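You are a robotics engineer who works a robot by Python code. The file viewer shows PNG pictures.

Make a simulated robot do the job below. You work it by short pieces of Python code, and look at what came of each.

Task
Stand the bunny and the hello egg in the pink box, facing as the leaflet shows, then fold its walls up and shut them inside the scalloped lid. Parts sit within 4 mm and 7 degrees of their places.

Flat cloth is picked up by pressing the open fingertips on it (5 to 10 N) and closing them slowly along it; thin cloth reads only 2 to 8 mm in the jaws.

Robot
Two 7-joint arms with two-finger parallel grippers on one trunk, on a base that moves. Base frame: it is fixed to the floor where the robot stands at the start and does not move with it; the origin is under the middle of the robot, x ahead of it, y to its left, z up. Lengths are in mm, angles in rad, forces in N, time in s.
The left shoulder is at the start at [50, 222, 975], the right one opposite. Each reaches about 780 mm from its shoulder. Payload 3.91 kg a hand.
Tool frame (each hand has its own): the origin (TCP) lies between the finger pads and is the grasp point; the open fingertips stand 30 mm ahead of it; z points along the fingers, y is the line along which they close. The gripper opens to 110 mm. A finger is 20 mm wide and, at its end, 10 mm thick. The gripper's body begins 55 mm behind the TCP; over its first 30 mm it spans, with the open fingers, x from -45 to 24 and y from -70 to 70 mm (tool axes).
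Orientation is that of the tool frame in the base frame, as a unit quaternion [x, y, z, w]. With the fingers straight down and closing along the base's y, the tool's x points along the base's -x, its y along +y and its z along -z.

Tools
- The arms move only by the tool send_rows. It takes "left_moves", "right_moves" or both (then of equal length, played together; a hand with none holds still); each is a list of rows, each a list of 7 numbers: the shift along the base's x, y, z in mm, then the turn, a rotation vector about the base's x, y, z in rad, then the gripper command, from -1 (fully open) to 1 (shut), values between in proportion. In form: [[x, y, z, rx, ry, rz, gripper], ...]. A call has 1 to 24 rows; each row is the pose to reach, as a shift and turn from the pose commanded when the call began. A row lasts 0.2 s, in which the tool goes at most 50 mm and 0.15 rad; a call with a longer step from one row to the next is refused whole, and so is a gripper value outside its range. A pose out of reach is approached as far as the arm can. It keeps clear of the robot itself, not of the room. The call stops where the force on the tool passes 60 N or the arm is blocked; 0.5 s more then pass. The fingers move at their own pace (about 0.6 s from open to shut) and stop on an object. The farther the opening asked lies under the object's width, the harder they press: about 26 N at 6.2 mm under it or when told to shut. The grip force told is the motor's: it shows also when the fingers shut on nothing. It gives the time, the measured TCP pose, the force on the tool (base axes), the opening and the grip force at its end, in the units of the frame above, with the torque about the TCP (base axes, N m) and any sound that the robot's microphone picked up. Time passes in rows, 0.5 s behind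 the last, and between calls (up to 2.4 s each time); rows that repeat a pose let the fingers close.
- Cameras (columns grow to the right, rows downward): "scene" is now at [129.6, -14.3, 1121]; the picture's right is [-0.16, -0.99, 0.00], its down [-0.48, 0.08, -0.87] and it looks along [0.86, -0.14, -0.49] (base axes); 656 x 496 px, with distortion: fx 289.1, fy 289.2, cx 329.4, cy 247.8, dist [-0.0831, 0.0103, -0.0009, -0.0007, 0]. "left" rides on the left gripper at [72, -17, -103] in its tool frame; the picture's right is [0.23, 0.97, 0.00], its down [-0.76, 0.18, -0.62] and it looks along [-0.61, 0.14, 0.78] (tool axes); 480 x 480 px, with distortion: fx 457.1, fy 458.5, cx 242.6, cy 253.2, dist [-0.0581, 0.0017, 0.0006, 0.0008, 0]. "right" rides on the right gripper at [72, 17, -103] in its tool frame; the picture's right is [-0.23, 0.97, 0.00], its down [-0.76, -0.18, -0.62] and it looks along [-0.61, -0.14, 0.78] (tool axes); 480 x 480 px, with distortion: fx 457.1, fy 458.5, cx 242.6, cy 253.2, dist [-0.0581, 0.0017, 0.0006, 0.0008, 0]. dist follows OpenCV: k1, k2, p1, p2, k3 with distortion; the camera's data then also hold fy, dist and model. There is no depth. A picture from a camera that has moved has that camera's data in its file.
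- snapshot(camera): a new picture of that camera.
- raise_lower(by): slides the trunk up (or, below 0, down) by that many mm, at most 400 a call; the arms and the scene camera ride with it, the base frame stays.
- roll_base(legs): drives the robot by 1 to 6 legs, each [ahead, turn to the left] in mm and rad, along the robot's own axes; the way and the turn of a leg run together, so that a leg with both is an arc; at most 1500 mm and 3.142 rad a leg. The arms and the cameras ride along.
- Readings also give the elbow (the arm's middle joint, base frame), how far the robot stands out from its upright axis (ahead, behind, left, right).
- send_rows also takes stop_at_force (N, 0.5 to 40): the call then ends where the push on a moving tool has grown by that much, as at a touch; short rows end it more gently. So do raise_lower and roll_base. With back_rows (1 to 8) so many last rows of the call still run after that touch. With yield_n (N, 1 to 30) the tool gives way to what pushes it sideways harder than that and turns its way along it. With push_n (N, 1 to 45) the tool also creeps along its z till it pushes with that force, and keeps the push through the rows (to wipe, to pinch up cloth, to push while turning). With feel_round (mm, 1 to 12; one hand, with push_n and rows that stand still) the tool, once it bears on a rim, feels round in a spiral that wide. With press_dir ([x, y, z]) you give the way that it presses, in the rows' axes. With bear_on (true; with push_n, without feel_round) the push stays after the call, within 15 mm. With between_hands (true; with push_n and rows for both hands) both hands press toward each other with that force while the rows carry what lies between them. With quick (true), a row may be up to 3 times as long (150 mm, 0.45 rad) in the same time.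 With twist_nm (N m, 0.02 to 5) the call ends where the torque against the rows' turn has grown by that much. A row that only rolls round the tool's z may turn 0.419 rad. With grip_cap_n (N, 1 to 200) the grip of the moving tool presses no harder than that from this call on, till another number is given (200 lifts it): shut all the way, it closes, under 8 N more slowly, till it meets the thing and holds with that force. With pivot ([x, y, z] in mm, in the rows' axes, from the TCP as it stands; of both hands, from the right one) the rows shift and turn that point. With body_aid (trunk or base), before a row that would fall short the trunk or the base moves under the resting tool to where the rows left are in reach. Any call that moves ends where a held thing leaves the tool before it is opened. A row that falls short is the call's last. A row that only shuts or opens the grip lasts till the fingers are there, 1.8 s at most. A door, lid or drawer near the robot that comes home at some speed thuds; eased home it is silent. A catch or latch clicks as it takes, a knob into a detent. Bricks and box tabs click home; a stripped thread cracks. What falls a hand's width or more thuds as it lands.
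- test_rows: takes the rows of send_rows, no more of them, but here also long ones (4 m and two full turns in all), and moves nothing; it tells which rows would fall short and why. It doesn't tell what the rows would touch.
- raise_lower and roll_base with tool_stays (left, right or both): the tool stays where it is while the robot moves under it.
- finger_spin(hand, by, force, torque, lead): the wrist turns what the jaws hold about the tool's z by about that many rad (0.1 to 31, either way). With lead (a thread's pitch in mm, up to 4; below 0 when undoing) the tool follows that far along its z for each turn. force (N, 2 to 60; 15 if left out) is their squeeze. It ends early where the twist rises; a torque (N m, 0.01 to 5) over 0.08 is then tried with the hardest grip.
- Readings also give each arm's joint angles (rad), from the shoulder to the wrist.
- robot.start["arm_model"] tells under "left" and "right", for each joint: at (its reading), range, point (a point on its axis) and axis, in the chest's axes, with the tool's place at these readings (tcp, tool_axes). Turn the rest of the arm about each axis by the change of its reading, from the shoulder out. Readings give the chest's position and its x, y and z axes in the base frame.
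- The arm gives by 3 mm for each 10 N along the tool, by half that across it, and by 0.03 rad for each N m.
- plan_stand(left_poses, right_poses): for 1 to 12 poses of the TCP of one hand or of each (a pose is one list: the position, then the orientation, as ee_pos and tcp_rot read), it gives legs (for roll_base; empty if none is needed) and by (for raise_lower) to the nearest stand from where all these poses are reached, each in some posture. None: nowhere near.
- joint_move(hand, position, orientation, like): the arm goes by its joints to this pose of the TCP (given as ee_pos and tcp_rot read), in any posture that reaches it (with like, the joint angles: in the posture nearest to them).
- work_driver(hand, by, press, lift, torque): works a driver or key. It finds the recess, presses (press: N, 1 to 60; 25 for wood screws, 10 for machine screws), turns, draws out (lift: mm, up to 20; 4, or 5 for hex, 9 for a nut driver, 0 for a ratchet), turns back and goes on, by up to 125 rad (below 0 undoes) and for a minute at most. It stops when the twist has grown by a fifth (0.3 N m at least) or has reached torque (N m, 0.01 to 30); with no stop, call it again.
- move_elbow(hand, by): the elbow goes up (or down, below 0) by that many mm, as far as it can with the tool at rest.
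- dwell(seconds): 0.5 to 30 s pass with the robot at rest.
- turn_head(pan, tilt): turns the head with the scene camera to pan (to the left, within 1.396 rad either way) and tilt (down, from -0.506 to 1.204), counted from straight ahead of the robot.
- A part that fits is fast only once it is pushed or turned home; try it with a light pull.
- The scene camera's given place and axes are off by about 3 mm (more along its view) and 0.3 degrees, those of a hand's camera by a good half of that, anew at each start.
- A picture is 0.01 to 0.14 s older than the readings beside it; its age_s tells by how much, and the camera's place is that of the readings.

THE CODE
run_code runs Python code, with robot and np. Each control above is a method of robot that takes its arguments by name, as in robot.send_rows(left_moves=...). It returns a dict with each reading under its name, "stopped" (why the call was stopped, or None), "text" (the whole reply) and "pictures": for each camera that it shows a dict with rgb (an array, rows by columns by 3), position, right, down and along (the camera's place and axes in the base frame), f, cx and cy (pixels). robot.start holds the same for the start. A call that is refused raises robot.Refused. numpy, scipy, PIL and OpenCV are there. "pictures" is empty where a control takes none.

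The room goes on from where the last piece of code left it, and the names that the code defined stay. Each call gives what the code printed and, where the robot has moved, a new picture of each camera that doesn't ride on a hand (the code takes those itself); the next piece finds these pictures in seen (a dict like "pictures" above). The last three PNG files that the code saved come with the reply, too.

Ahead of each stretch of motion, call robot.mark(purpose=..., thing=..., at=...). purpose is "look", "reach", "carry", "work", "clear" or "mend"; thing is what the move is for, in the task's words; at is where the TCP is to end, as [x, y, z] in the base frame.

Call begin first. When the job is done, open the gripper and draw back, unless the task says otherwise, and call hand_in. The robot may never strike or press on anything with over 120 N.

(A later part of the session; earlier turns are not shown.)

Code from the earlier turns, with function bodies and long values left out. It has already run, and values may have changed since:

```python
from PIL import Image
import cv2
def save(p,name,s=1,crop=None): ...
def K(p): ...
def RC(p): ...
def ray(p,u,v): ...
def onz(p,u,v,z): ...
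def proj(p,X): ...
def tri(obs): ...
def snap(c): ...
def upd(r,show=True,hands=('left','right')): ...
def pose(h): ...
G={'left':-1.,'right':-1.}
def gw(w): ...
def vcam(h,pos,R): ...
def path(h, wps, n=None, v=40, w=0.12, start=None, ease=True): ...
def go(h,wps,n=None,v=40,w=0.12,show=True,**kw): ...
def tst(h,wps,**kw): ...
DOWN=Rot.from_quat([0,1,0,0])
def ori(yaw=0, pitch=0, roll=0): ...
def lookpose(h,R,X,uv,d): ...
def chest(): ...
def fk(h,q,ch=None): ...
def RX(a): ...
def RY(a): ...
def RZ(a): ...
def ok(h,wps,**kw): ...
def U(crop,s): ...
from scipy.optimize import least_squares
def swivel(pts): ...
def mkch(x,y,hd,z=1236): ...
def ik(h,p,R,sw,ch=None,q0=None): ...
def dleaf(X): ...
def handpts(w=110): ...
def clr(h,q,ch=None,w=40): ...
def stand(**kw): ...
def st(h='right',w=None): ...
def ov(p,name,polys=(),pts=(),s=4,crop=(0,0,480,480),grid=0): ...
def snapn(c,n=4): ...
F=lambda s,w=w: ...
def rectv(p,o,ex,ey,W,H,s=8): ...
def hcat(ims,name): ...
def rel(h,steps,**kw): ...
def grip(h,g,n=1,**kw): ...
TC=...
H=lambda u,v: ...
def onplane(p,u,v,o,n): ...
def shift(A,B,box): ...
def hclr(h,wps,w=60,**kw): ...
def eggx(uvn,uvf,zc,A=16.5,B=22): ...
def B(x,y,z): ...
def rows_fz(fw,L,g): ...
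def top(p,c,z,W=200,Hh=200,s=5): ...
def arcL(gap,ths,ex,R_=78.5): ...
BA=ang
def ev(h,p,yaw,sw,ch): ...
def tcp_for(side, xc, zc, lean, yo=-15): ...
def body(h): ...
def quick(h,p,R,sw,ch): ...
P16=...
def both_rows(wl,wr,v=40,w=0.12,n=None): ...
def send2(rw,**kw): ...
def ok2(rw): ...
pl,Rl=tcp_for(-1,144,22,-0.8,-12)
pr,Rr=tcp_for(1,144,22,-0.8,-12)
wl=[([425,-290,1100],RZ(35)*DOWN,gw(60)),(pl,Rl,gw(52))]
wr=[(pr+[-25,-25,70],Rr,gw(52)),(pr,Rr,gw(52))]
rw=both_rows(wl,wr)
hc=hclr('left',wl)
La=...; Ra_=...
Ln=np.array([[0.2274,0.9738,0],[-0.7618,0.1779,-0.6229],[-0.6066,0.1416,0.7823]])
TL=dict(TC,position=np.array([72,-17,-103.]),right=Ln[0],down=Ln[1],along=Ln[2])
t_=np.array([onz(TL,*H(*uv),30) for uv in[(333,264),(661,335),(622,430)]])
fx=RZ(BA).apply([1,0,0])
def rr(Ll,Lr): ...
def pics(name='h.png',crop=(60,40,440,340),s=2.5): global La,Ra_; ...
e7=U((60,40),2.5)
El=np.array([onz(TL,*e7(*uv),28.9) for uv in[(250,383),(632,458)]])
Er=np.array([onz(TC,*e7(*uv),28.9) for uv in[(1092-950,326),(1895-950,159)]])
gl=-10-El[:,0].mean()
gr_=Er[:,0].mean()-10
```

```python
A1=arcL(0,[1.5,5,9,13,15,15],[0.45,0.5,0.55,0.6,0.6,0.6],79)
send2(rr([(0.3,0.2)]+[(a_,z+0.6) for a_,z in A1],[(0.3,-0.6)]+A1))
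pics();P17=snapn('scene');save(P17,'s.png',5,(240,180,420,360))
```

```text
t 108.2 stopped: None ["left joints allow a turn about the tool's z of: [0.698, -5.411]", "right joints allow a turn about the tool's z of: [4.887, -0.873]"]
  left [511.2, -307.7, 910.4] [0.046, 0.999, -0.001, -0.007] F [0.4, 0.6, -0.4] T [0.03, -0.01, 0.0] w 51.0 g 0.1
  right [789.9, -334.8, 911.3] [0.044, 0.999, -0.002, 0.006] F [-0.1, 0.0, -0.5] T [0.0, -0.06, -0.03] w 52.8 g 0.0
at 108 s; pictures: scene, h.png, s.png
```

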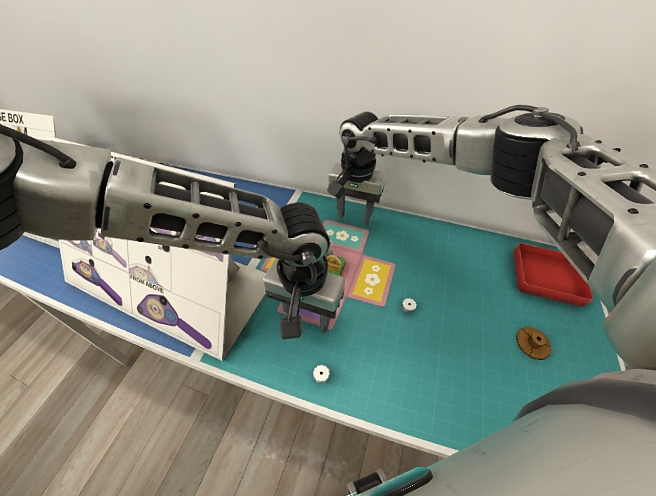

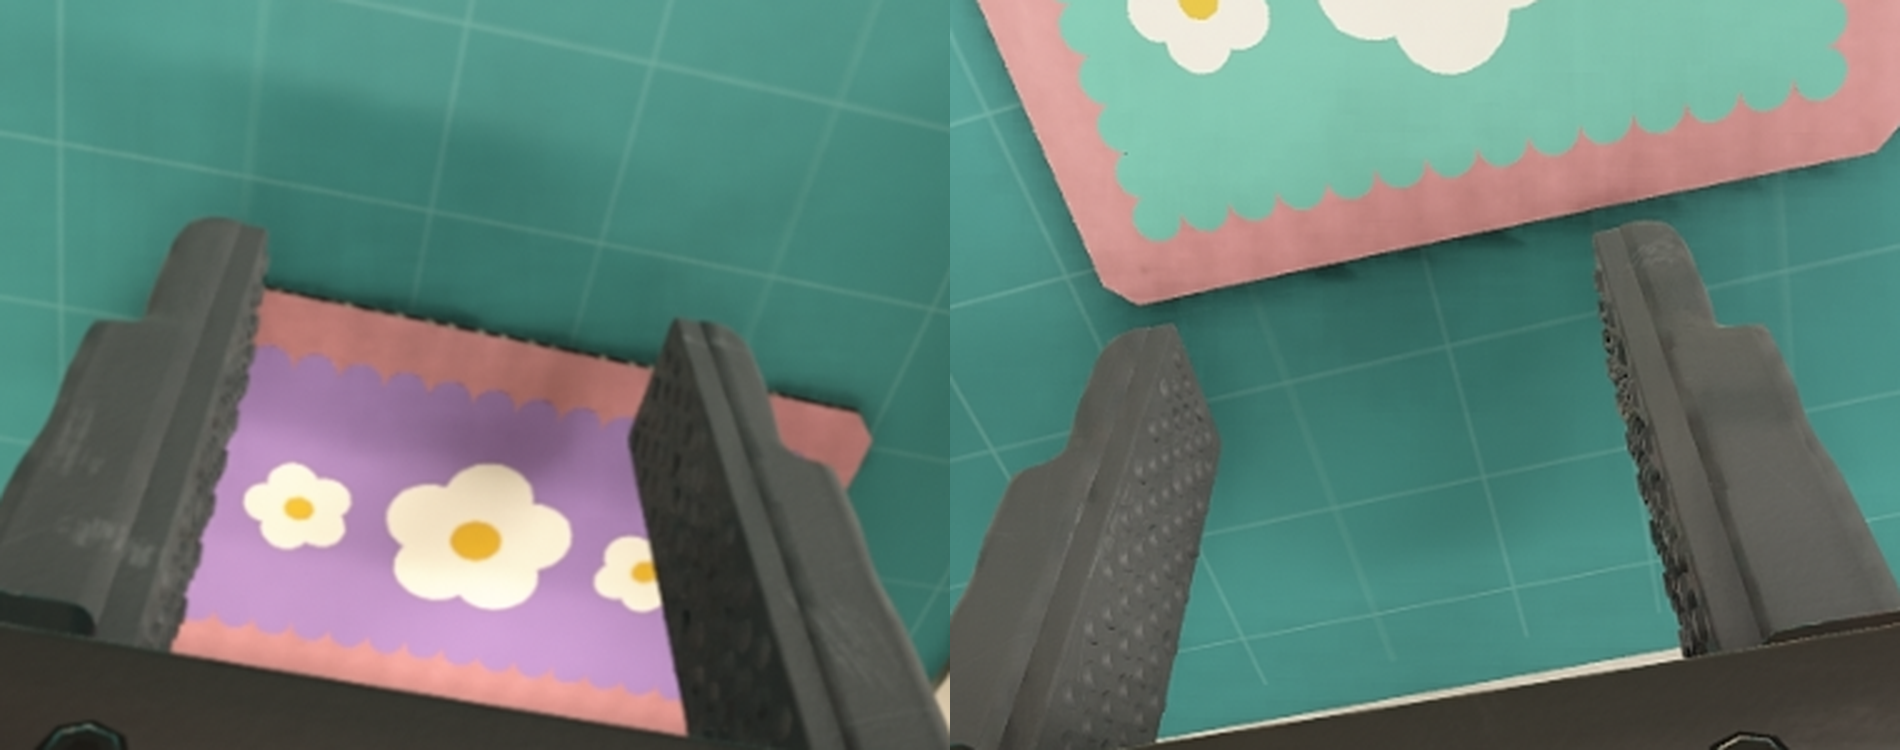

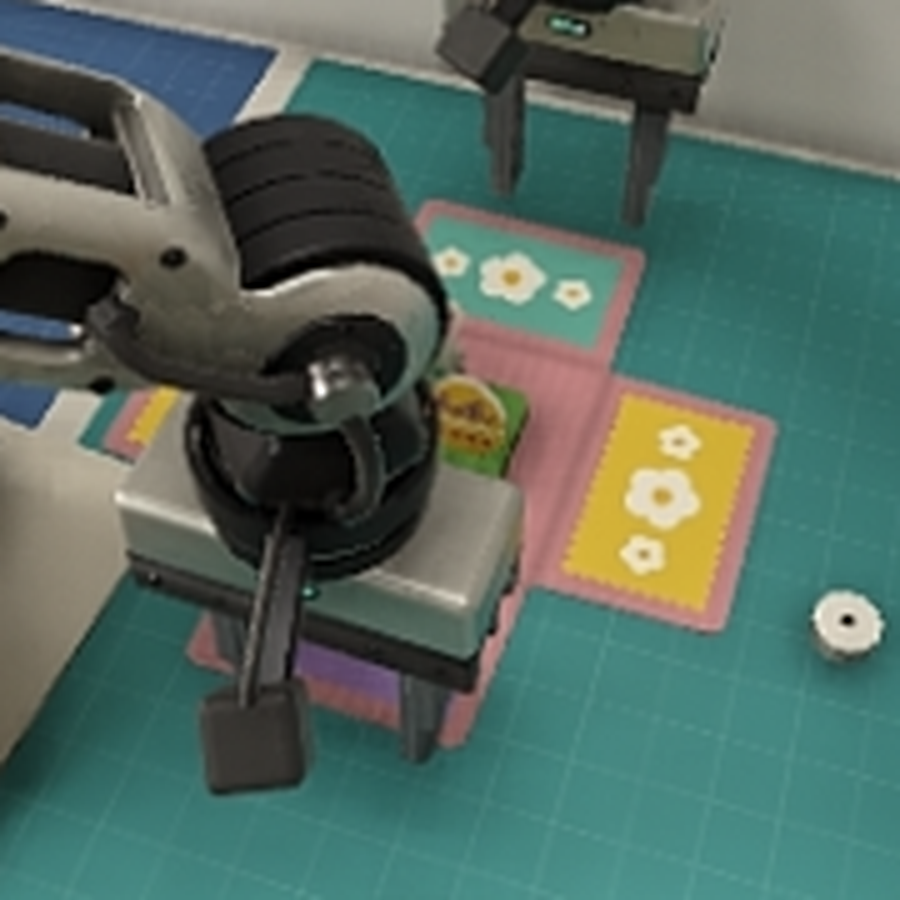

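```python
for z in(36,39,42,45,49):
    E=np.array([onz(TC,*e7(*uv),z) for uv in[(1141-950,305),(1878-950,151)]]);Fl=np.array([onz(TL,*e7(*uv),z) for uv in[(299,508),(476,540),(858,411)]])
    print(z,E.round(1)[:,:2].tolist(),round(np.linalg.norm(E[0]-E[1]),1),'| front',round(np.linalg.norm(Fl[0]-Fl[1]),2),Fl.round(1)[:,:2].tolist())
Fl=np.array([onz(TL,*e7(*uv),28.9) for uv in[(279,595),(470,627),(882,492)]]);print('ref',np.linalg.norm(Fl[0]-Fl[1]),Fl)
print('yellow r',shift(P16,P17,(358,262,392,302)),'back',shift(P16,P17,(334,224,368,252)),'knob',shift(P16,P17,(398,295,420,315)))
hcat([Image.fromarray(x['rgb']).crop((255,205,405,345)).resize((900,840),Image.LANCZOS) for x in(P16,P17)],'s.png')
```

```text
36 [[10.8, -32.9], [10.1, 63.9]] 96.8 | front 27.84 [[-36.9, -16.5], [-36.8, 11.3], [-1.1, 59.3]]
39 [[9.5, -34.0], [8.8, 64.9]] 98.9 | front 28.44 [[-39.2, -16.5], [-39.1, 11.9], [-2.7, 61.0]]
42 [[8.1, -35.1], [7.4, 65.9]] 101.0 | front 29.04 [[-41.5, -16.5], [-41.5, 12.5], [-4.3, 62.6]]
45 [[6.8, -36.3], [6.1, 66.8]] 103.1 | front 29.64 [[-43.9, -16.5], [-43.8, 13.2], [-5.8, 64.3]]
49 [[5.0, -37.7], [4.3, 68.2]] 105.9 | front 30.44 [[-47.0, -16.5], [-46.9, 14.0], [-7.9, 66.5]]
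ref 30.27221326518262 [[-48.724 -17.146  28.9  ]
 [-48.536  13.126  28.9  ]
 [ -9.304  64.87   28.9  ]]
yellow r [ 0.03 -0.03] back [-0.01 -0.09] knob [ 0.04 -0.05]
at 108 s; pictures: s.png
```

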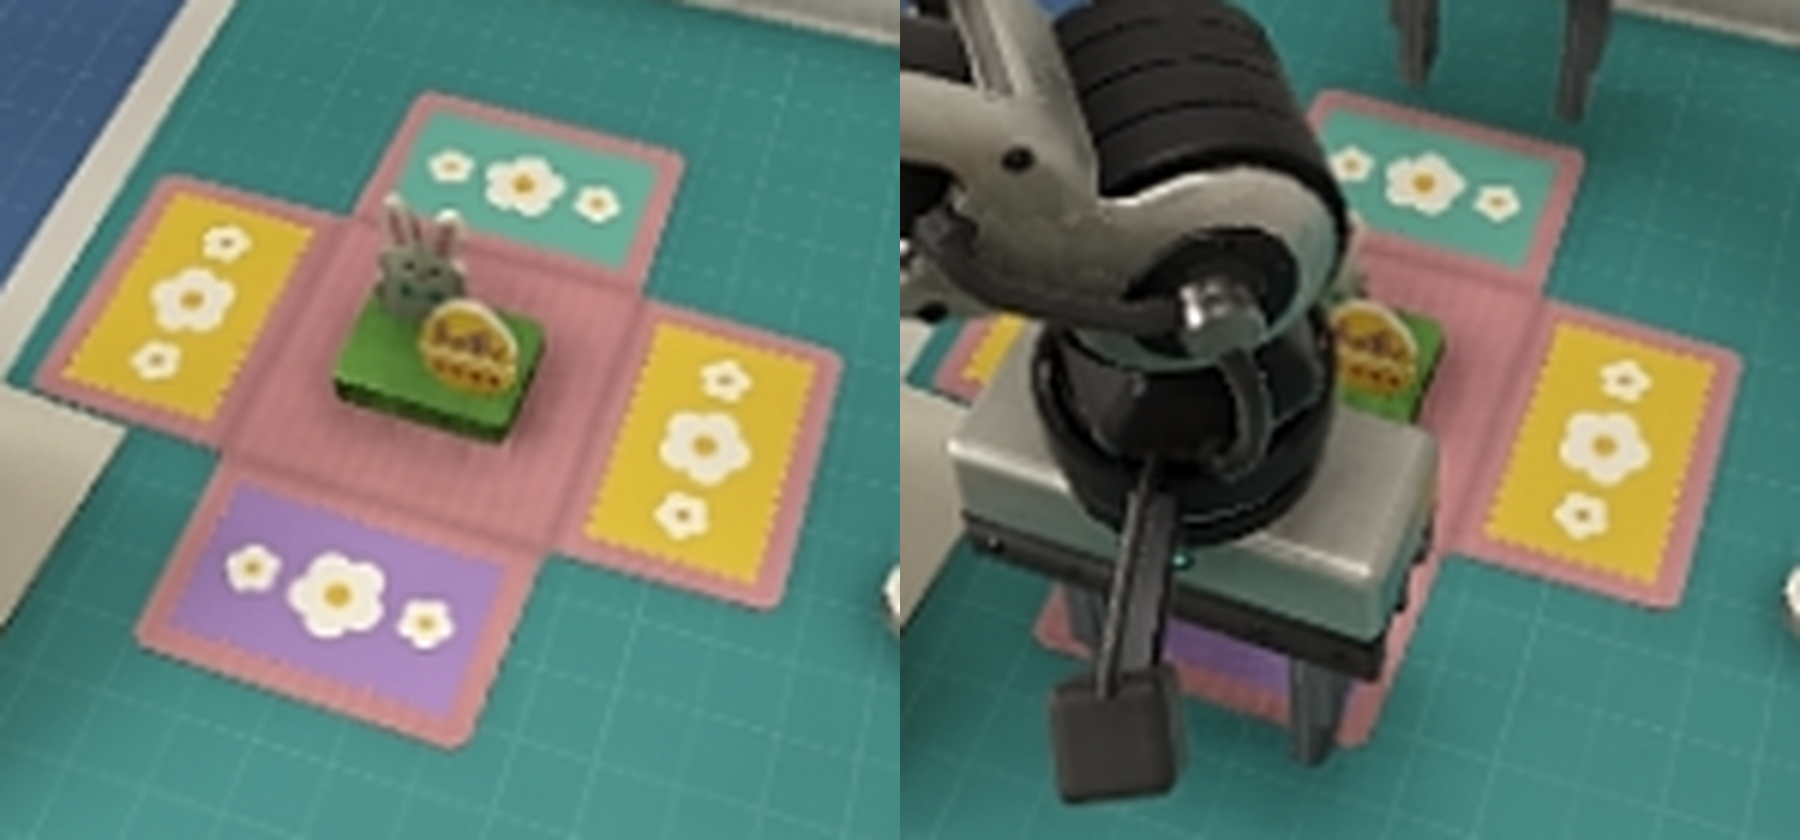

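```python
robot.mark(purpose='mend',thing='front and back walls (new bite on the edges)',at=list(map(float,tcp_for(1,137,0,-1,-12)[0])))
send2(rr([(-4,-5),(-5.5,-14),(-5.5,-19)],[(-6,-5),(-8,-14),(-8,-19.5)]))
try:
    r=send2(rr([(0,0)]*4+[(1.5,0),(3,0),(4,0),(4,0)],[(0,0)]*4+[(1.5,0),(3,0),(3.5,0),(3.5,0)]),push_n=3)
except robot.Refused as e_: print(e_)
pics()
```

```text
t 109.3 stopped: None ["left joints allow a turn about the tool's z of: [0.698, -5.411]", "right joints allow a turn about the tool's z of: [5.061, -0.873]"]
  left [505.0, -306.9, 890.3] [0.046, 0.999, -0.001, -0.007] F [-0.3, -1.1, -1.0] T [0.01, -0.02, -0.01] w 51.0 g 0.0
  right [799.5, -334.9, 890.9] [0.044, 0.999, -0.002, 0.006] F [0.4, -0.6, 1.2] T [0.05, 0.01, -0.02] w 52.8 g 0.1
t 111.3 stopped: None ["left joints allow a turn about the tool's z of: [0.698, -5.411]", "right joints allow a turn about the tool's z of: [5.061, -0.873]"]
  left [507.3, -307.2, 890.8] [0.046, 0.999, 0.0, -0.008] F [-1.0, 0.3, 2.8] T [0.09, 0.04, 0.08] w 50.7 g 0.1
  right [796.8, -333.9, 890.0] [0.045, 0.999, -0.002, 0.008] F [1.7, 0.4, 2.1] T [0.06, 0.0, -0.07] w 53.2 g 0.1
at 111 s; pictures: scene, h.png
```

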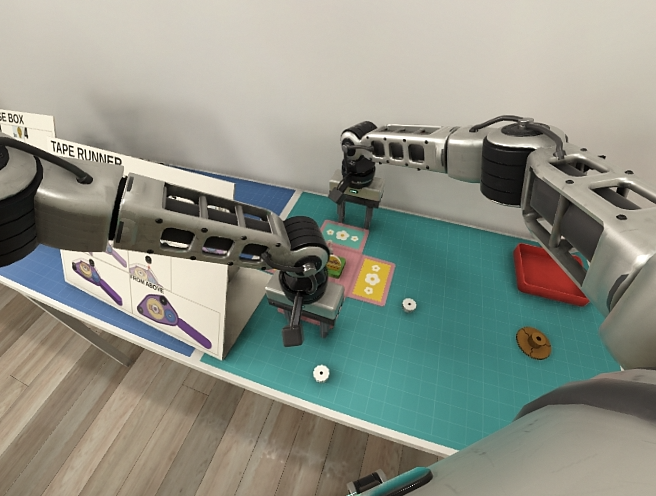

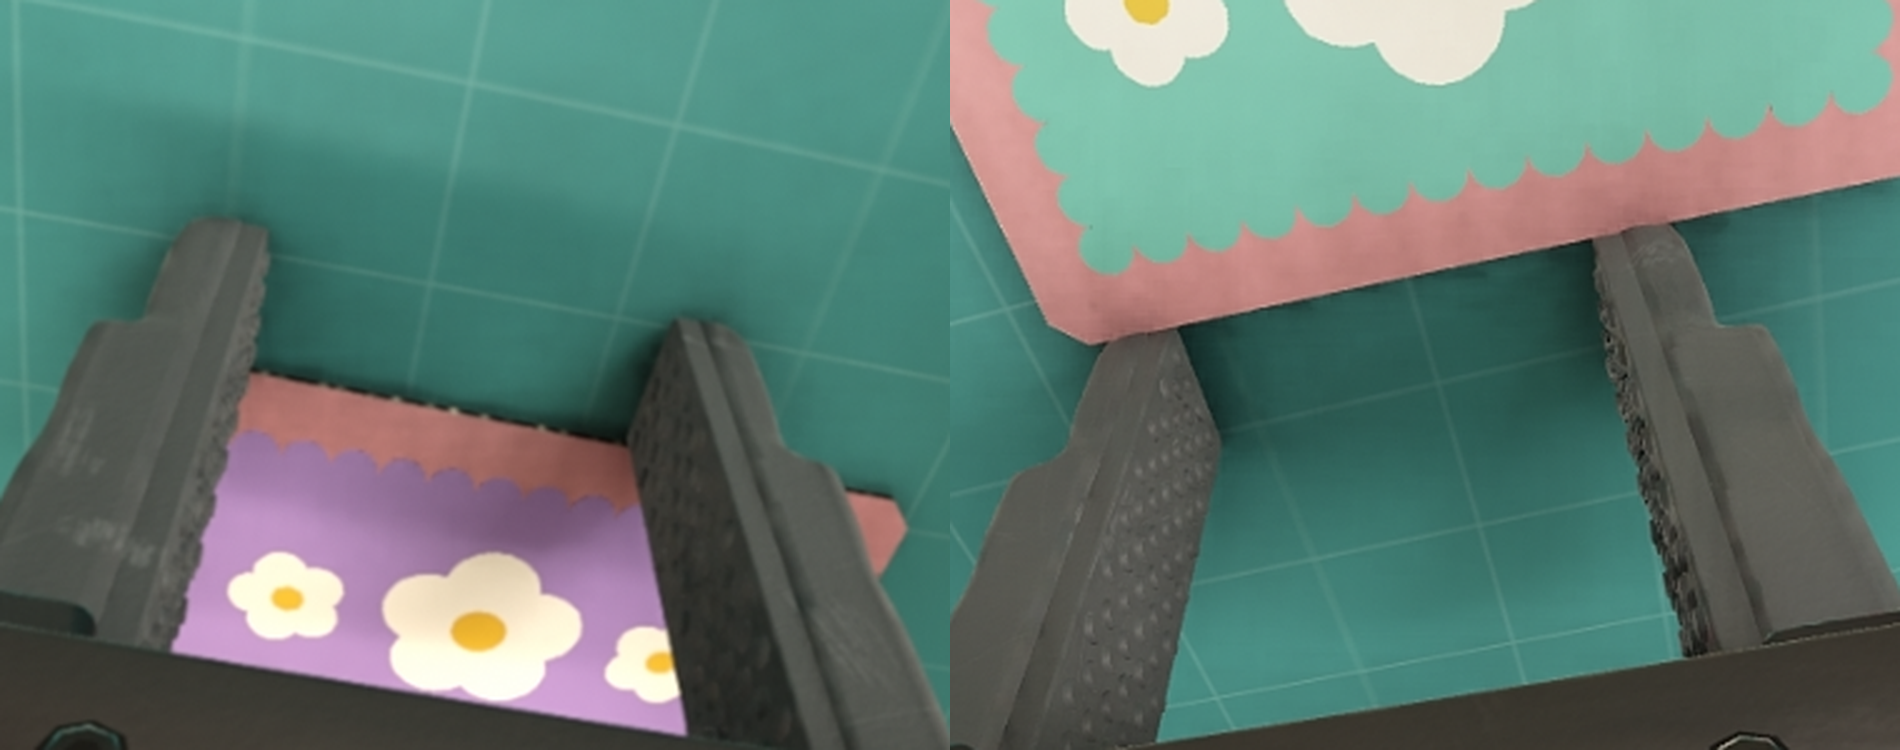

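```python
La0,Ra0=La,Ra_
robot.mark(purpose='work',thing='fold the front and back walls up',at=list(map(float,tcp_for(1,58,69,10,-12)[0])))
A1=[(0.8,0),(1.0,1.5),(1.2,4),(1.5,6.5),(1.5,6.5)]
send2(rr(A1,A1))
pics()
def aff(A,Bp,box):
    f=lambda p:np.asarray(p['rgb']).astype(np.float32)[...,0]
    x0,y0,x1,y1=box;M=np.array([[1,0,x0],[0,1,y0]],np.float32)
    _,M=cv2.findTransformECC(f(A)[y0:y1,x0:x1].copy(),f(Bp).copy(),M,cv2.MOTION_AFFINE,(3,200,1e-6),None,5)
    c_=np.array([(x1-x0)/2,(y1-y0)/2,1]);return (M@c_-[(x0+x1)/2,(y0+y1)/2]).round(2),M[:,:2].round(4).tolist()
try: print(aff(Ra0,Ra_,(130,42,400,118)),aff(La0,La,(165,215,305,315)))
except Exception as e_: print(e_)
```

```text
t 112.4 stopped: None ["left joints allow a turn about the tool's z of: [0.698, -5.411]", "right joints allow a turn about the tool's z of: [5.061, -0.873]"]
  left [508.2, -308.2, 893.6] [0.046, 0.999, 0.0, -0.011] F [-4.9, -0.5, 0.8] T [0.01, 0.16, 0.1] w 50.7 g 0.5
  right [796.3, -333.2, 895.3] [0.044, 0.999, -0.003, 0.009] F [5.3, -0.6, 1.0] T [0.04, -0.16, -0.03] w 53.2 g 0.3
(array([1.13, 0.82]), [[0.9918000102043152, 0.002199999988079071], [0.004000000189989805, 1.003100037574768]]) (array([-0.05, -1.15]), [[0.9943000078201294, -0.00019999999494757503], [-0.010999999940395355, 0.9968000054359436]])
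at 112 s; pictures: scene, h.png
```

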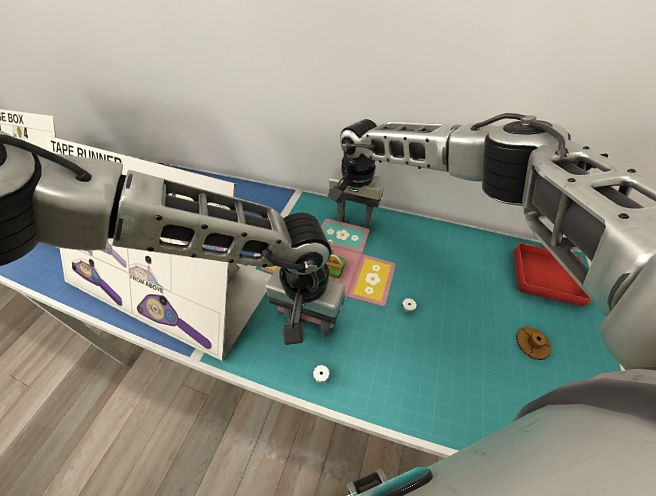

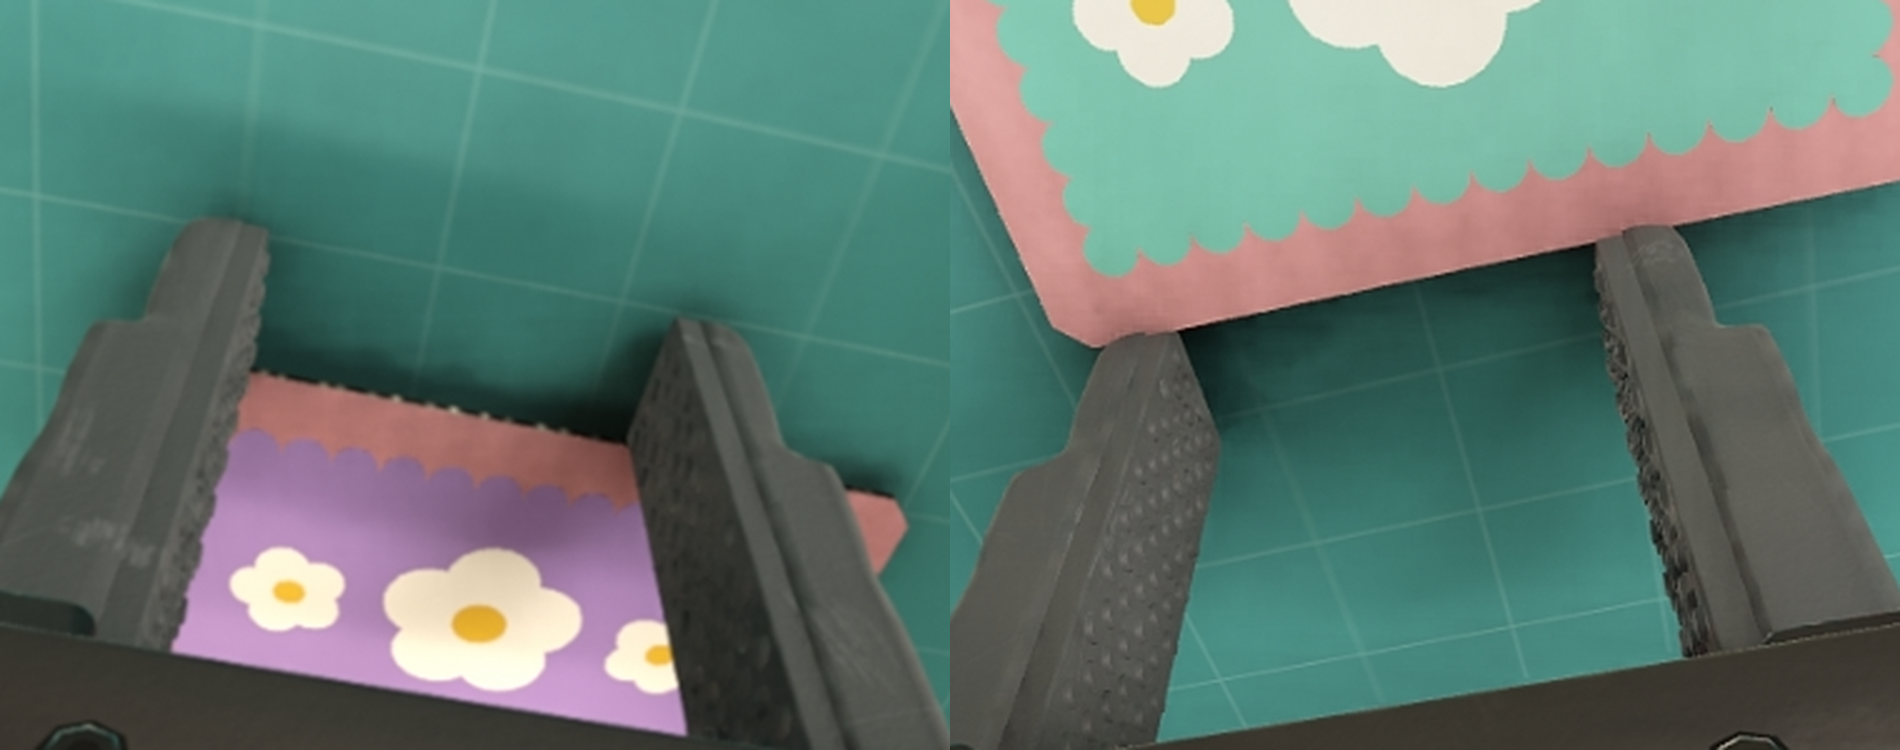

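```python
def arc2(t0,ths,ex,R_=79):
    return [(e_+R_*(np.cos(np.radians(t0))-np.cos(np.radians(t))),R_*(np.sin(np.radians(t))-np.sin(np.radians(t0)))) for t,e_ in zip(ths,ex)]
A1=arc2(3,[5,9,14,19,24,29,33,35,35],[0,-0.1,-0.2,-0.2,-0.2,-0.2,-0.2,-0.2,-0.2])
send2(rr(A1,A1))
pics();P18=snapn('scene');save(P18,'s.png',5,(240,180,420,360))
```

```text
t 114.5 stopped: None ["left joints allow a turn about the tool's z of: [0.698, -4.189]", "right joints allow a turn about the tool's z of: [4.887, -1.047]"]
  left [526.1, -309.3, 937.3] [0.046, 0.999, 0.0, -0.008] F [-0.8, 0.3, 0.4] T [-0.01, 0.04, 0.02] w 50.7 g 0.2
  right [780.7, -331.3, 935.3] [0.044, 0.999, -0.004, 0.007] F [1.3, -0.9, -0.5] T [-0.02, -0.05, -0.07] w 52.8 g 0.1
at 115 s; pictures: scene, h.png, s.png
```

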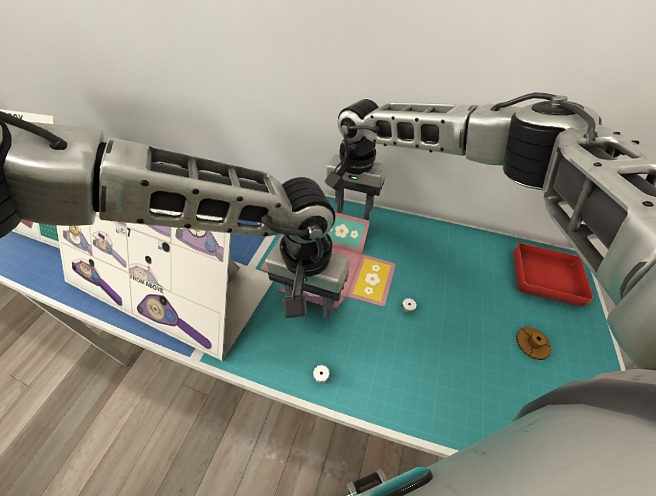

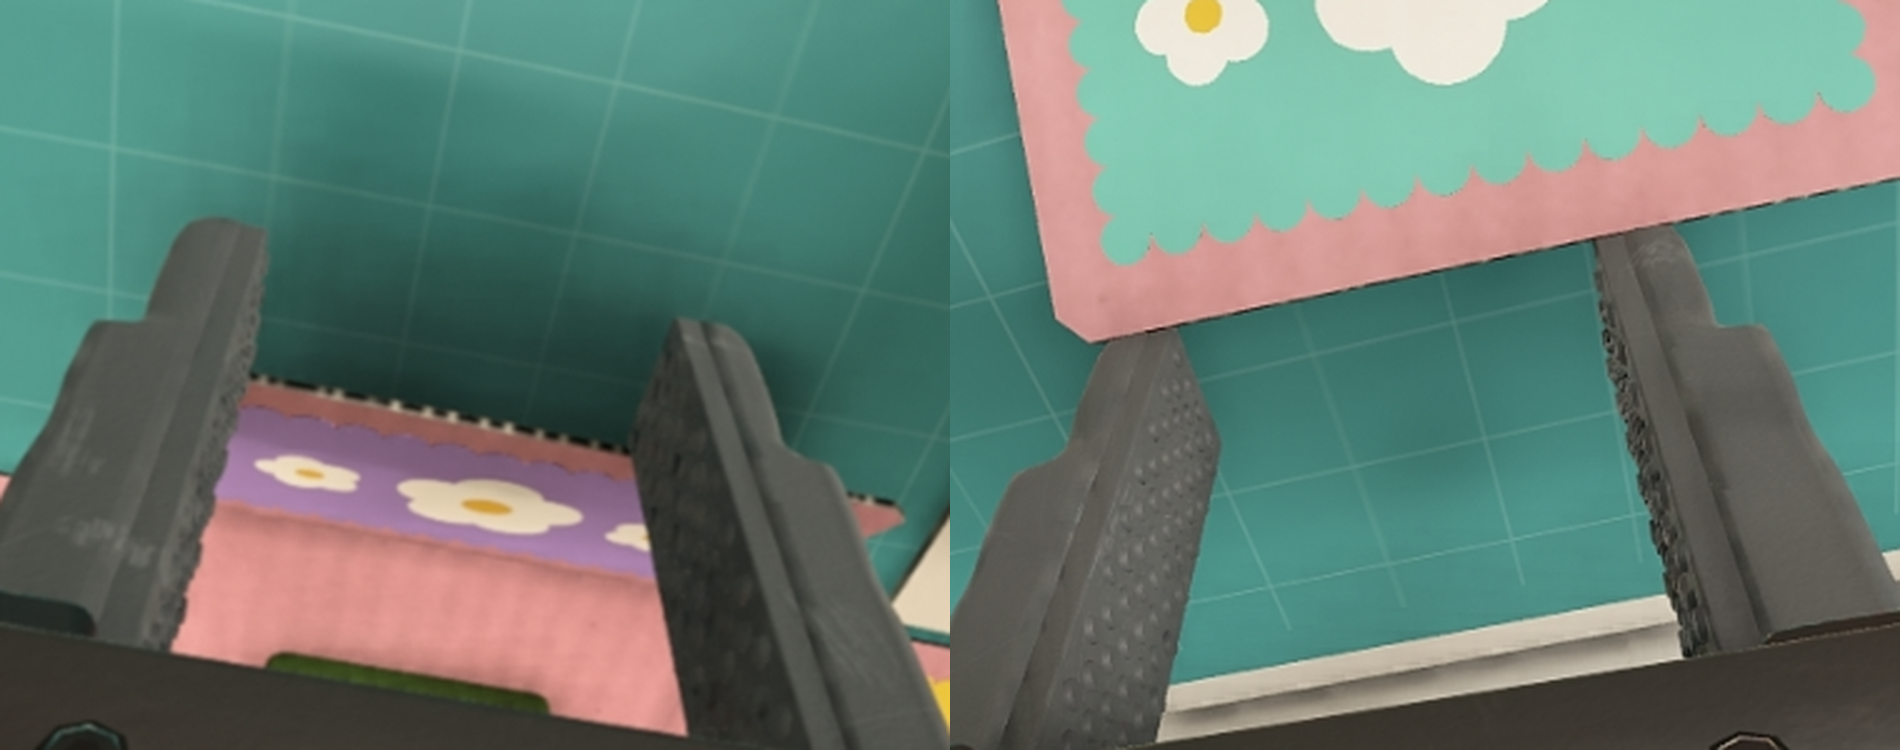

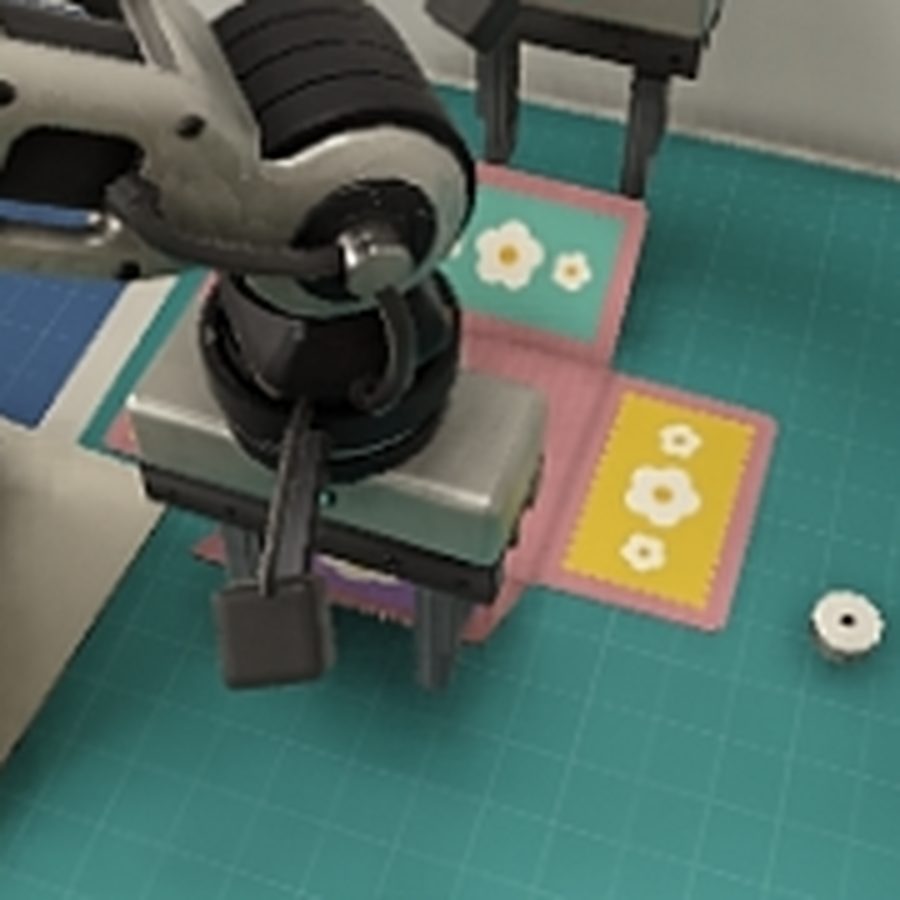

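```python
def fold_rows(s0,seq):
    out={}
    for h,side,k in(('left',-1,2),('right',1,3)):
        p0,R0_=tcp_for(side,s0[0],s0[1],s0[k]);rows=[]
        for s in seq:
            p,R=tcp_for(side,s[0],s[1],s[k]);rows.append([*map(float,p-p0),*map(float,(R*R0_.inv()).as_rotvec()),G[h]])
        out[h+'_moves']=rows
    return out
seq=[(119.6,48.5,-.8,-.8),(116,53.2,0,-.5),(109.5,59.1,2,0.5),(102.2,64.3,6,2.5),(94,68.5,11,5),(86,69.5,16,7.5),(77,70,20,9.5),(68,70,22,10),(63,70,22,10),(63,70,22,10)]
rw=fold_rows((122,46,-.8,-.8),seq)
if ok2(rw):
    send2(rw);st('left')
    pics(crop=(0,0,480,400),s=2);P19=snapn('scene');save(P19,'s.png',5,(240,160,420,340))
```

```text
t 116.7 stopped: None ["left joints allow a turn about the tool's z of: [1.047, -5.76]", "right joints allow a turn about the tool's z of: [4.887, -1.047]"]
  left [572.3, -313.3, 954.7] [0.044, 0.981, -0.01, 0.19] F [0.2, 0.1, -0.1] T [0.0, 0.05, 0.02] w 50.7 g 0.1
  right [725.3, -327.6, 958.1] [0.043, 0.995, 0.0, -0.086] F [0.6, -0.6, -0.3] T [0.0, -0.03, -0.04] w 52.8 g 0.1
  q [1.78, -0.112, -2.138, 1.625, -1.785, 0.791, -1.943] elbow [358.0, -112.2, 1285.2] {'upper': 207, 'fore': 61, 'wrist': 58, 'hand': 32, 'sw': 57} chest z 1234.3
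at 117 s; pictures: scene, h.png, s.png
```

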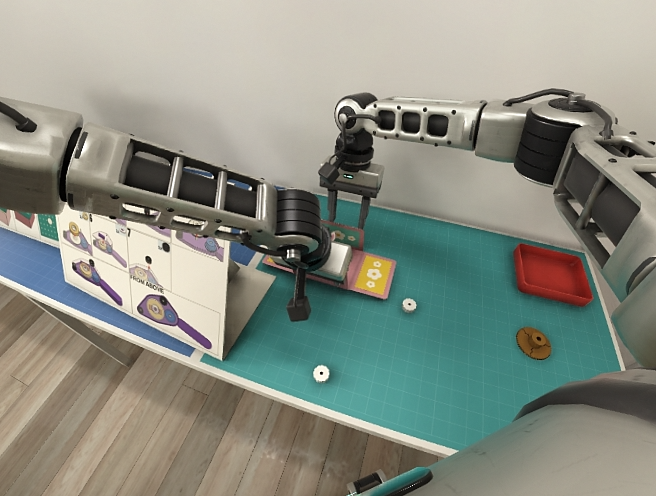

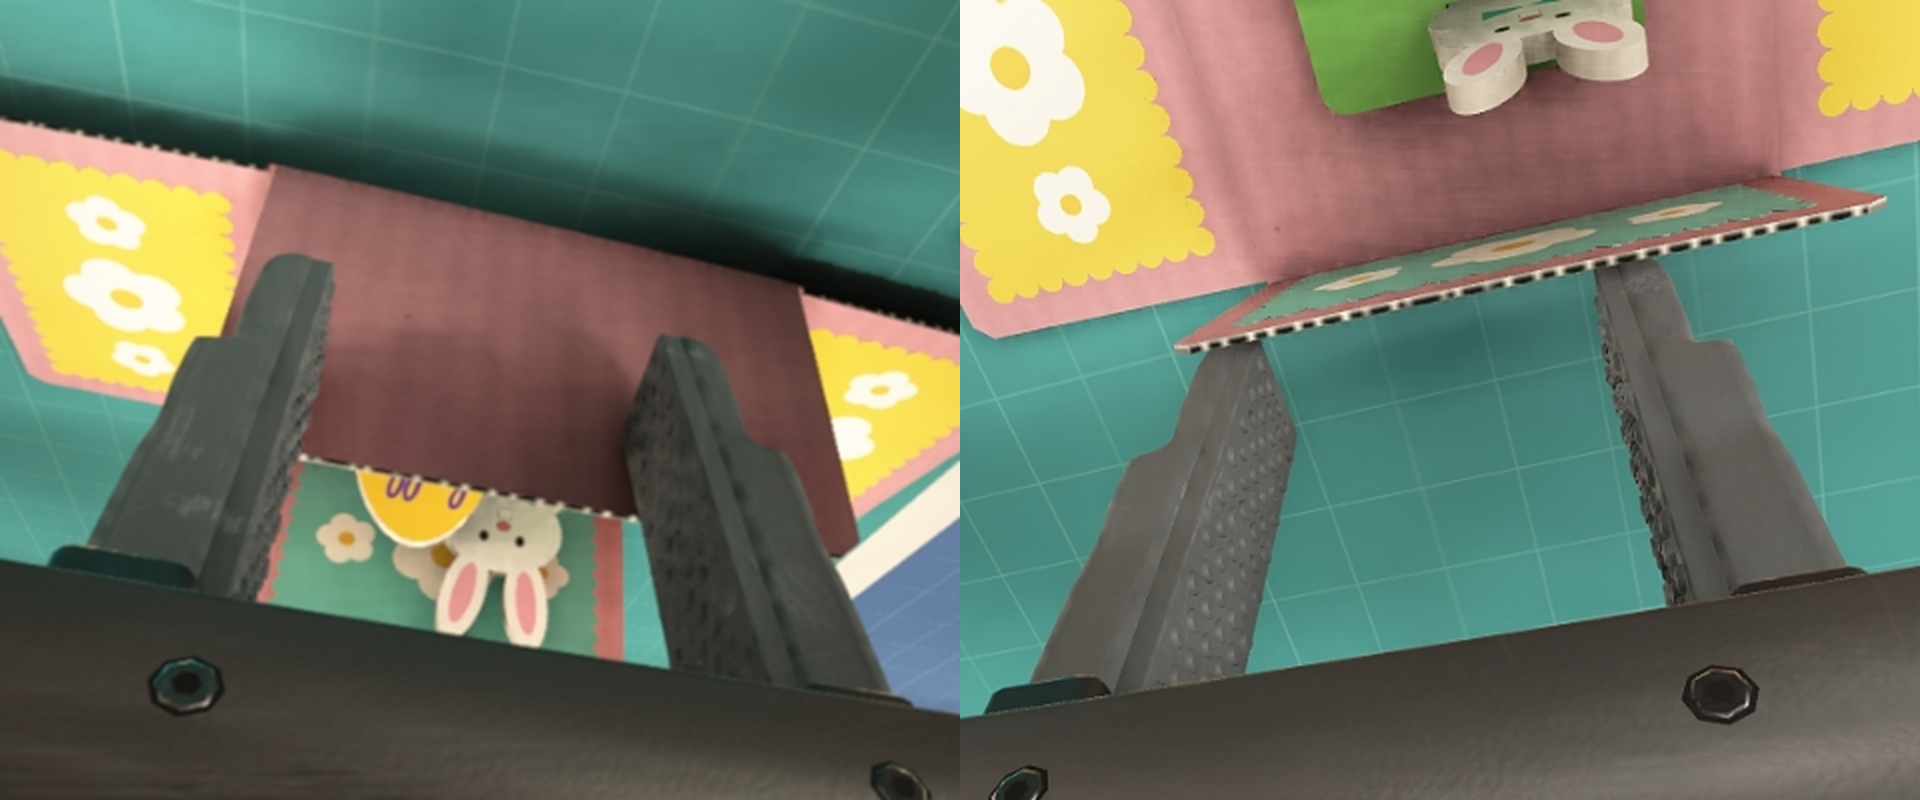

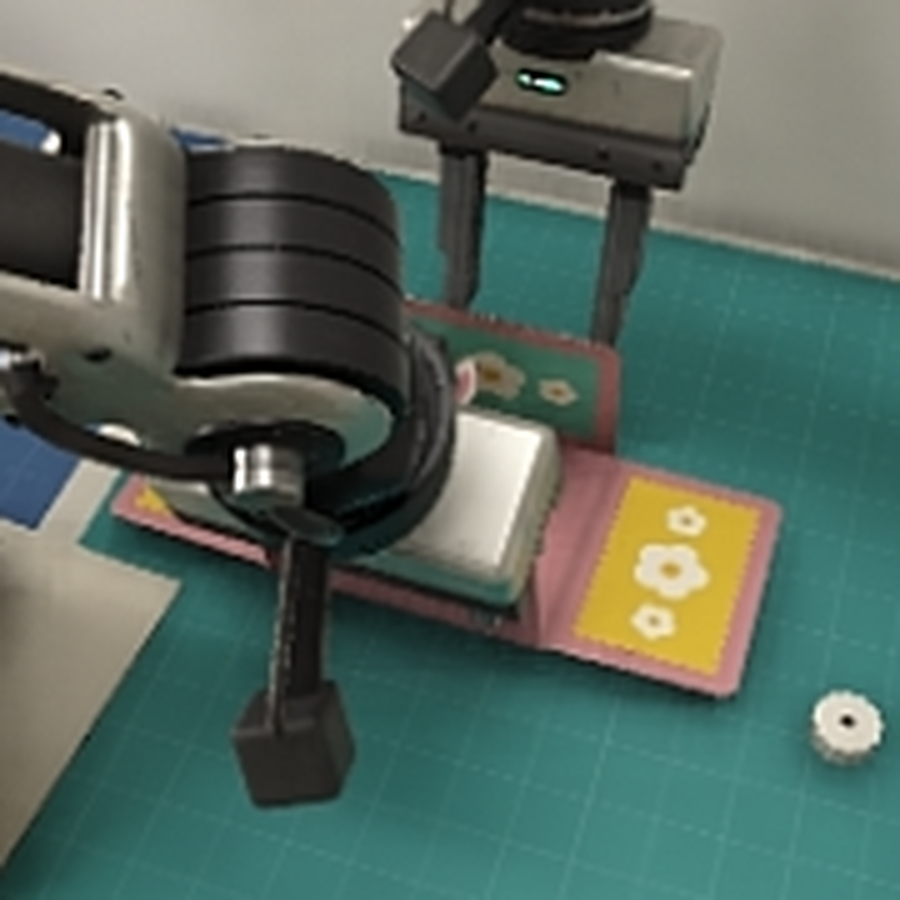

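```python
HX=58.0
def wallpt(k,ang,u,hgt):
    # k: 0 back(+x),1 left(+y),2 front,3 right ; u lateral (ccw positive), hgt from hinge
    return RZ(90*k).apply([HX+hgt*np.cos(np.radians(ang)),u,hgt*np.sin(np.radians(ang))])
def fitbox(obs,x0,free,prior=None):
    x0=np.array(x0,float)
    def pts(x,m):
        P=np.array(m[1:],float) if m[0]=='f' else wallpt(m[0],x[6+m[0]],m[1],m[2])
        return (RZ(x[3])*RY(x[4])*RX(x[5])).apply(P)+x[:3]
    def f(v):
        x=x0.copy();x[free]=v
        return np.concatenate([proj(p,pts(x,m))[0]-uv for p,uv,m in obs])
    s=least_squares(f,x0[free]);x=x0.copy();x[free]=s.x
    print('xyz',x[:3].round(1),'yaw,pitch,roll',x[3:6].round(1),'walls',x[6:].round(1),'rms',np.sqrt(np.mean(s.fun**2)).round(2));return x
s3=U((240,160),5)
oL=[(La,H(106,223),('f',-30.3,-97,0)),(La,H(126,299),('f',0,-97,0)),(La,H(142,359),('f',30.3,-97,0)),(La,H(881,390),('f',-30.3,97,0)),(La,H(272,165),('f',-59,-57,0)),(La,H(803,287),('f',-59,57,0)),(La,H(858,537),(2,-57,75)),(La,H(346,538),(0,-30.3,39))]
oR=[(Ra_,H(50,68),('f',0,-97,0)),(Ra_,H(111,205),('f',30.3,-97,0)),(Ra_,H(398,279),(0,-30.3,39)),(Ra_,H(553,247),(0,0,39)),(Ra_,H(713,212),(0,30.3,39)),(Ra_,H(822,172),('f',57,58,0)),(Ra_,H(40,338),('f',57,-132.5,0)),(Ra_,H(215,347),(0,-57,75)),(Ra_,H(926,199),(0,57,75))]
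oH=[(P19,s3(686,520),('f',30.3,-97,0)),(P19,s3(670,570),('f',0,-97,0)),(P19,s3(653,622),('f',-30.3,-97,0)),(P19,s3(557,391),(0,-30.3,39)),(P19,s3(492,375),(0,0,39))]
x0=[652,-308,865,-5,5,0,87,0,87,0]
for o in(oL,oR,oL+oR+oH): xb=fitbox(o,x0,[0,1,2,3,4,5,6,8])
```

```text
xyz [ 660.8 -308.7  868.1] yaw,pitch,roll [-3.6  4.6  1.5] walls [110.8   0.   71.8   0. ] rms 2.01
xyz [ 663.4 -309.9  870.9] yaw,pitch,roll [-5.4 12.5  0.3] walls [108.8   0.   87.    0. ] rms 1.92
xyz [ 662.1 -309.8  865.7] yaw,pitch,roll [-5.2  6.3  0.2] walls [102.6   0.   70.4   0. ] rms 2.53
at 117 s; pictures: none, as the robot has not moved
```

```python
def boxpt(x,m):
    P=np.array(m[1:],float) if m[0]=='f' else wallpt(m[0],x[6+m[0]],m[1],m[2])
    return (RZ(x[3])*RY(x[4])*RX(x[5])).apply(P)+x[:3]
for o in(oL,oR):
    xb=fitbox(o,x0,[0,1,2,3,4,5,6,7,8,9]);print([(proj(p,boxpt(xb,m))[0]-uv).round(1).tolist() for p,uv,m in o])
xb=fitbox(oH,x0,[0,1,2,4,6])
print(onz(P16,*H(745,558),860),onz(P16,*H(752,537),860),onz(P16,*H(738,582),860))
hcat([Image.fromarray(x['rgb']).crop((320,210,420,320)).resize((800,880),Image.LANCZOS) for x in(P18,P19)],'s.png')
```

```text
xyz [ 660.8 -308.7  868.1] yaw,pitch,roll [-3.6  4.6  1.5] walls [110.8   7.9  71.8   0. ] rms 2.01
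[[-0.1, -2.1], [0.8, -0.3], [1.7, 1.6], [1.5, 0.3], [0.3, -0.2], [-6.4, -1.4], [2.4, 1.9], [-0.5, -0.1]]
xyz [ 663.4 -309.9  870.9] yaw,pitch,roll [-5.4 12.5  0.3] walls [108.8   0.   87.    0. ] rms 1.92
[[0.3, 1.8], [2.7, 0.1], [1.3, -0.3], [0.2, -0.3], [0.2, 0.9], [-5.2, -1.6], [0.1, -1.5], [-3.2, -0.3], [3.2, 0.7]]
xyz [ 662.  -307.8  861.5] yaw,pitch,roll [-5.  5.  0.] walls [102.9   0.   87.    0. ] rms 0.08
[ 640.556 -403.282  860.   ] [ 669.601 -406.419  860.   ] [ 609.572 -400.922  860.   ]
at 117 s; pictures: s.png
```

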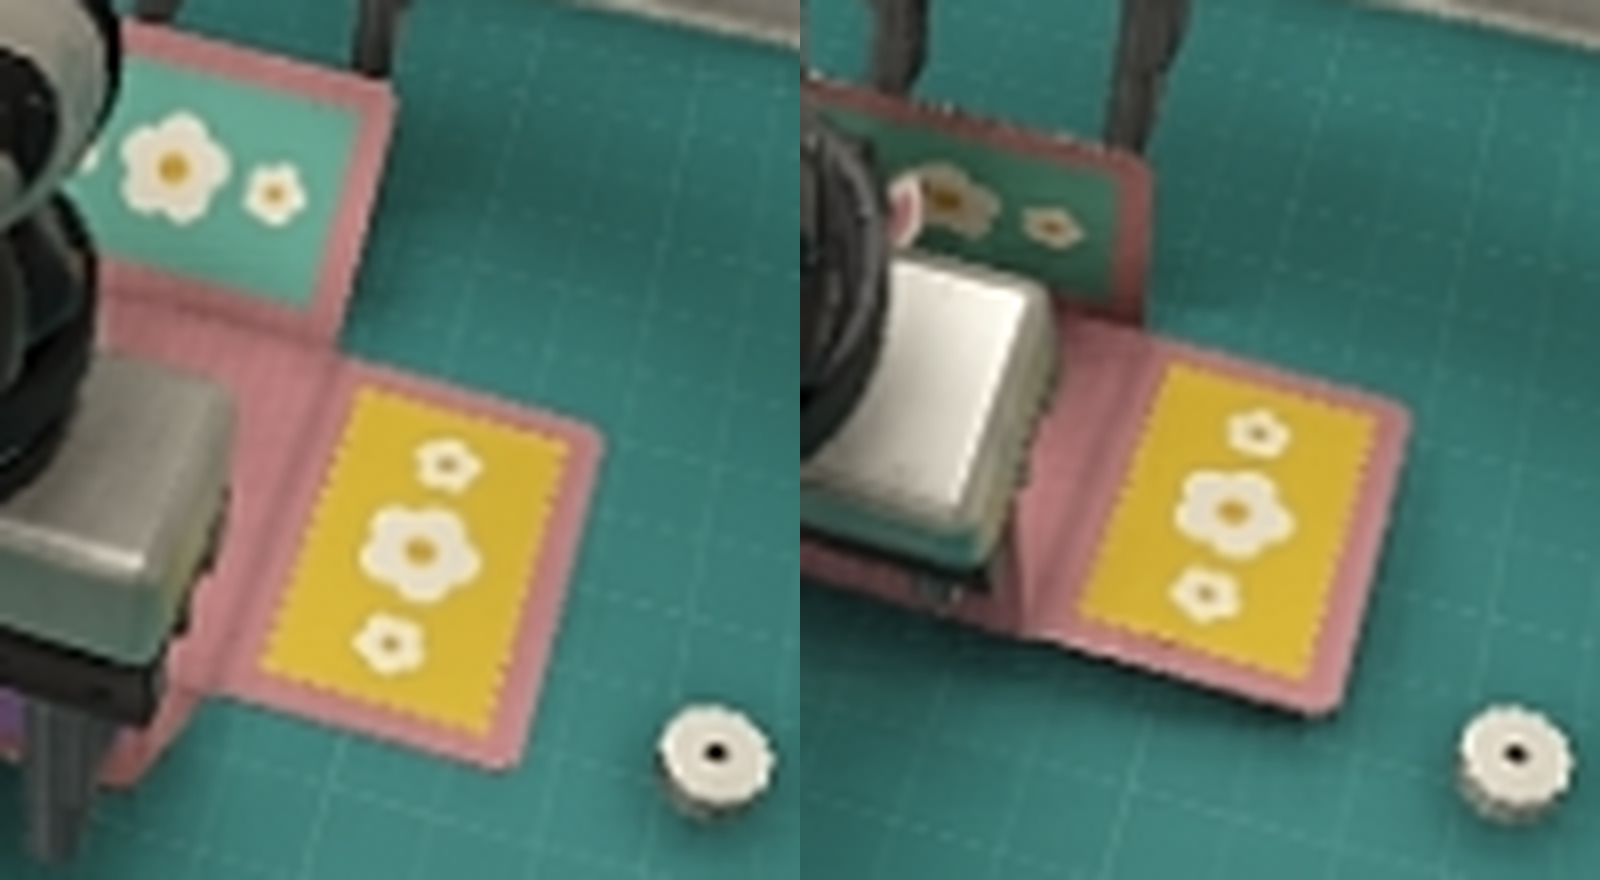

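```python
robot.mark(purpose='clear',thing='front and back walls',at=list(map(float,tcp_for(1,80,72,10,-12)[0])))
send2(rr([(-2,-2),(-7,-6),(-14,-8),(-22,-8),(-28,-8)],[(0,0),(-1,0),(-5,0),(-12,0),(-16,0)]))
pics(crop=(0,0,480,400),s=2);P20=snapn('scene');save(P20,'s.png',5,(240,160,420,340))
```

```text
t 118.0 stopped: None ["left joints allow a turn about the tool's z of: [1.222, -5.76]", "right joints allow a turn about the tool's z of: [5.061, -1.047]"]
  left [544.7, -309.2, 946.3] [0.044, 0.981, -0.01, 0.19] F [0.4, 0.2, -0.4] T [0.0, -0.01, 0.01] w 50.7 g 0.1
  right [741.3, -330.0, 957.5] [0.043, 0.995, 0.0, -0.087] F [-0.1, 0.3, -0.9] T [0.0, 0.0, -0.04] w 52.9 g 0.0
at 118 s; pictures: scene, h.png, s.png
```

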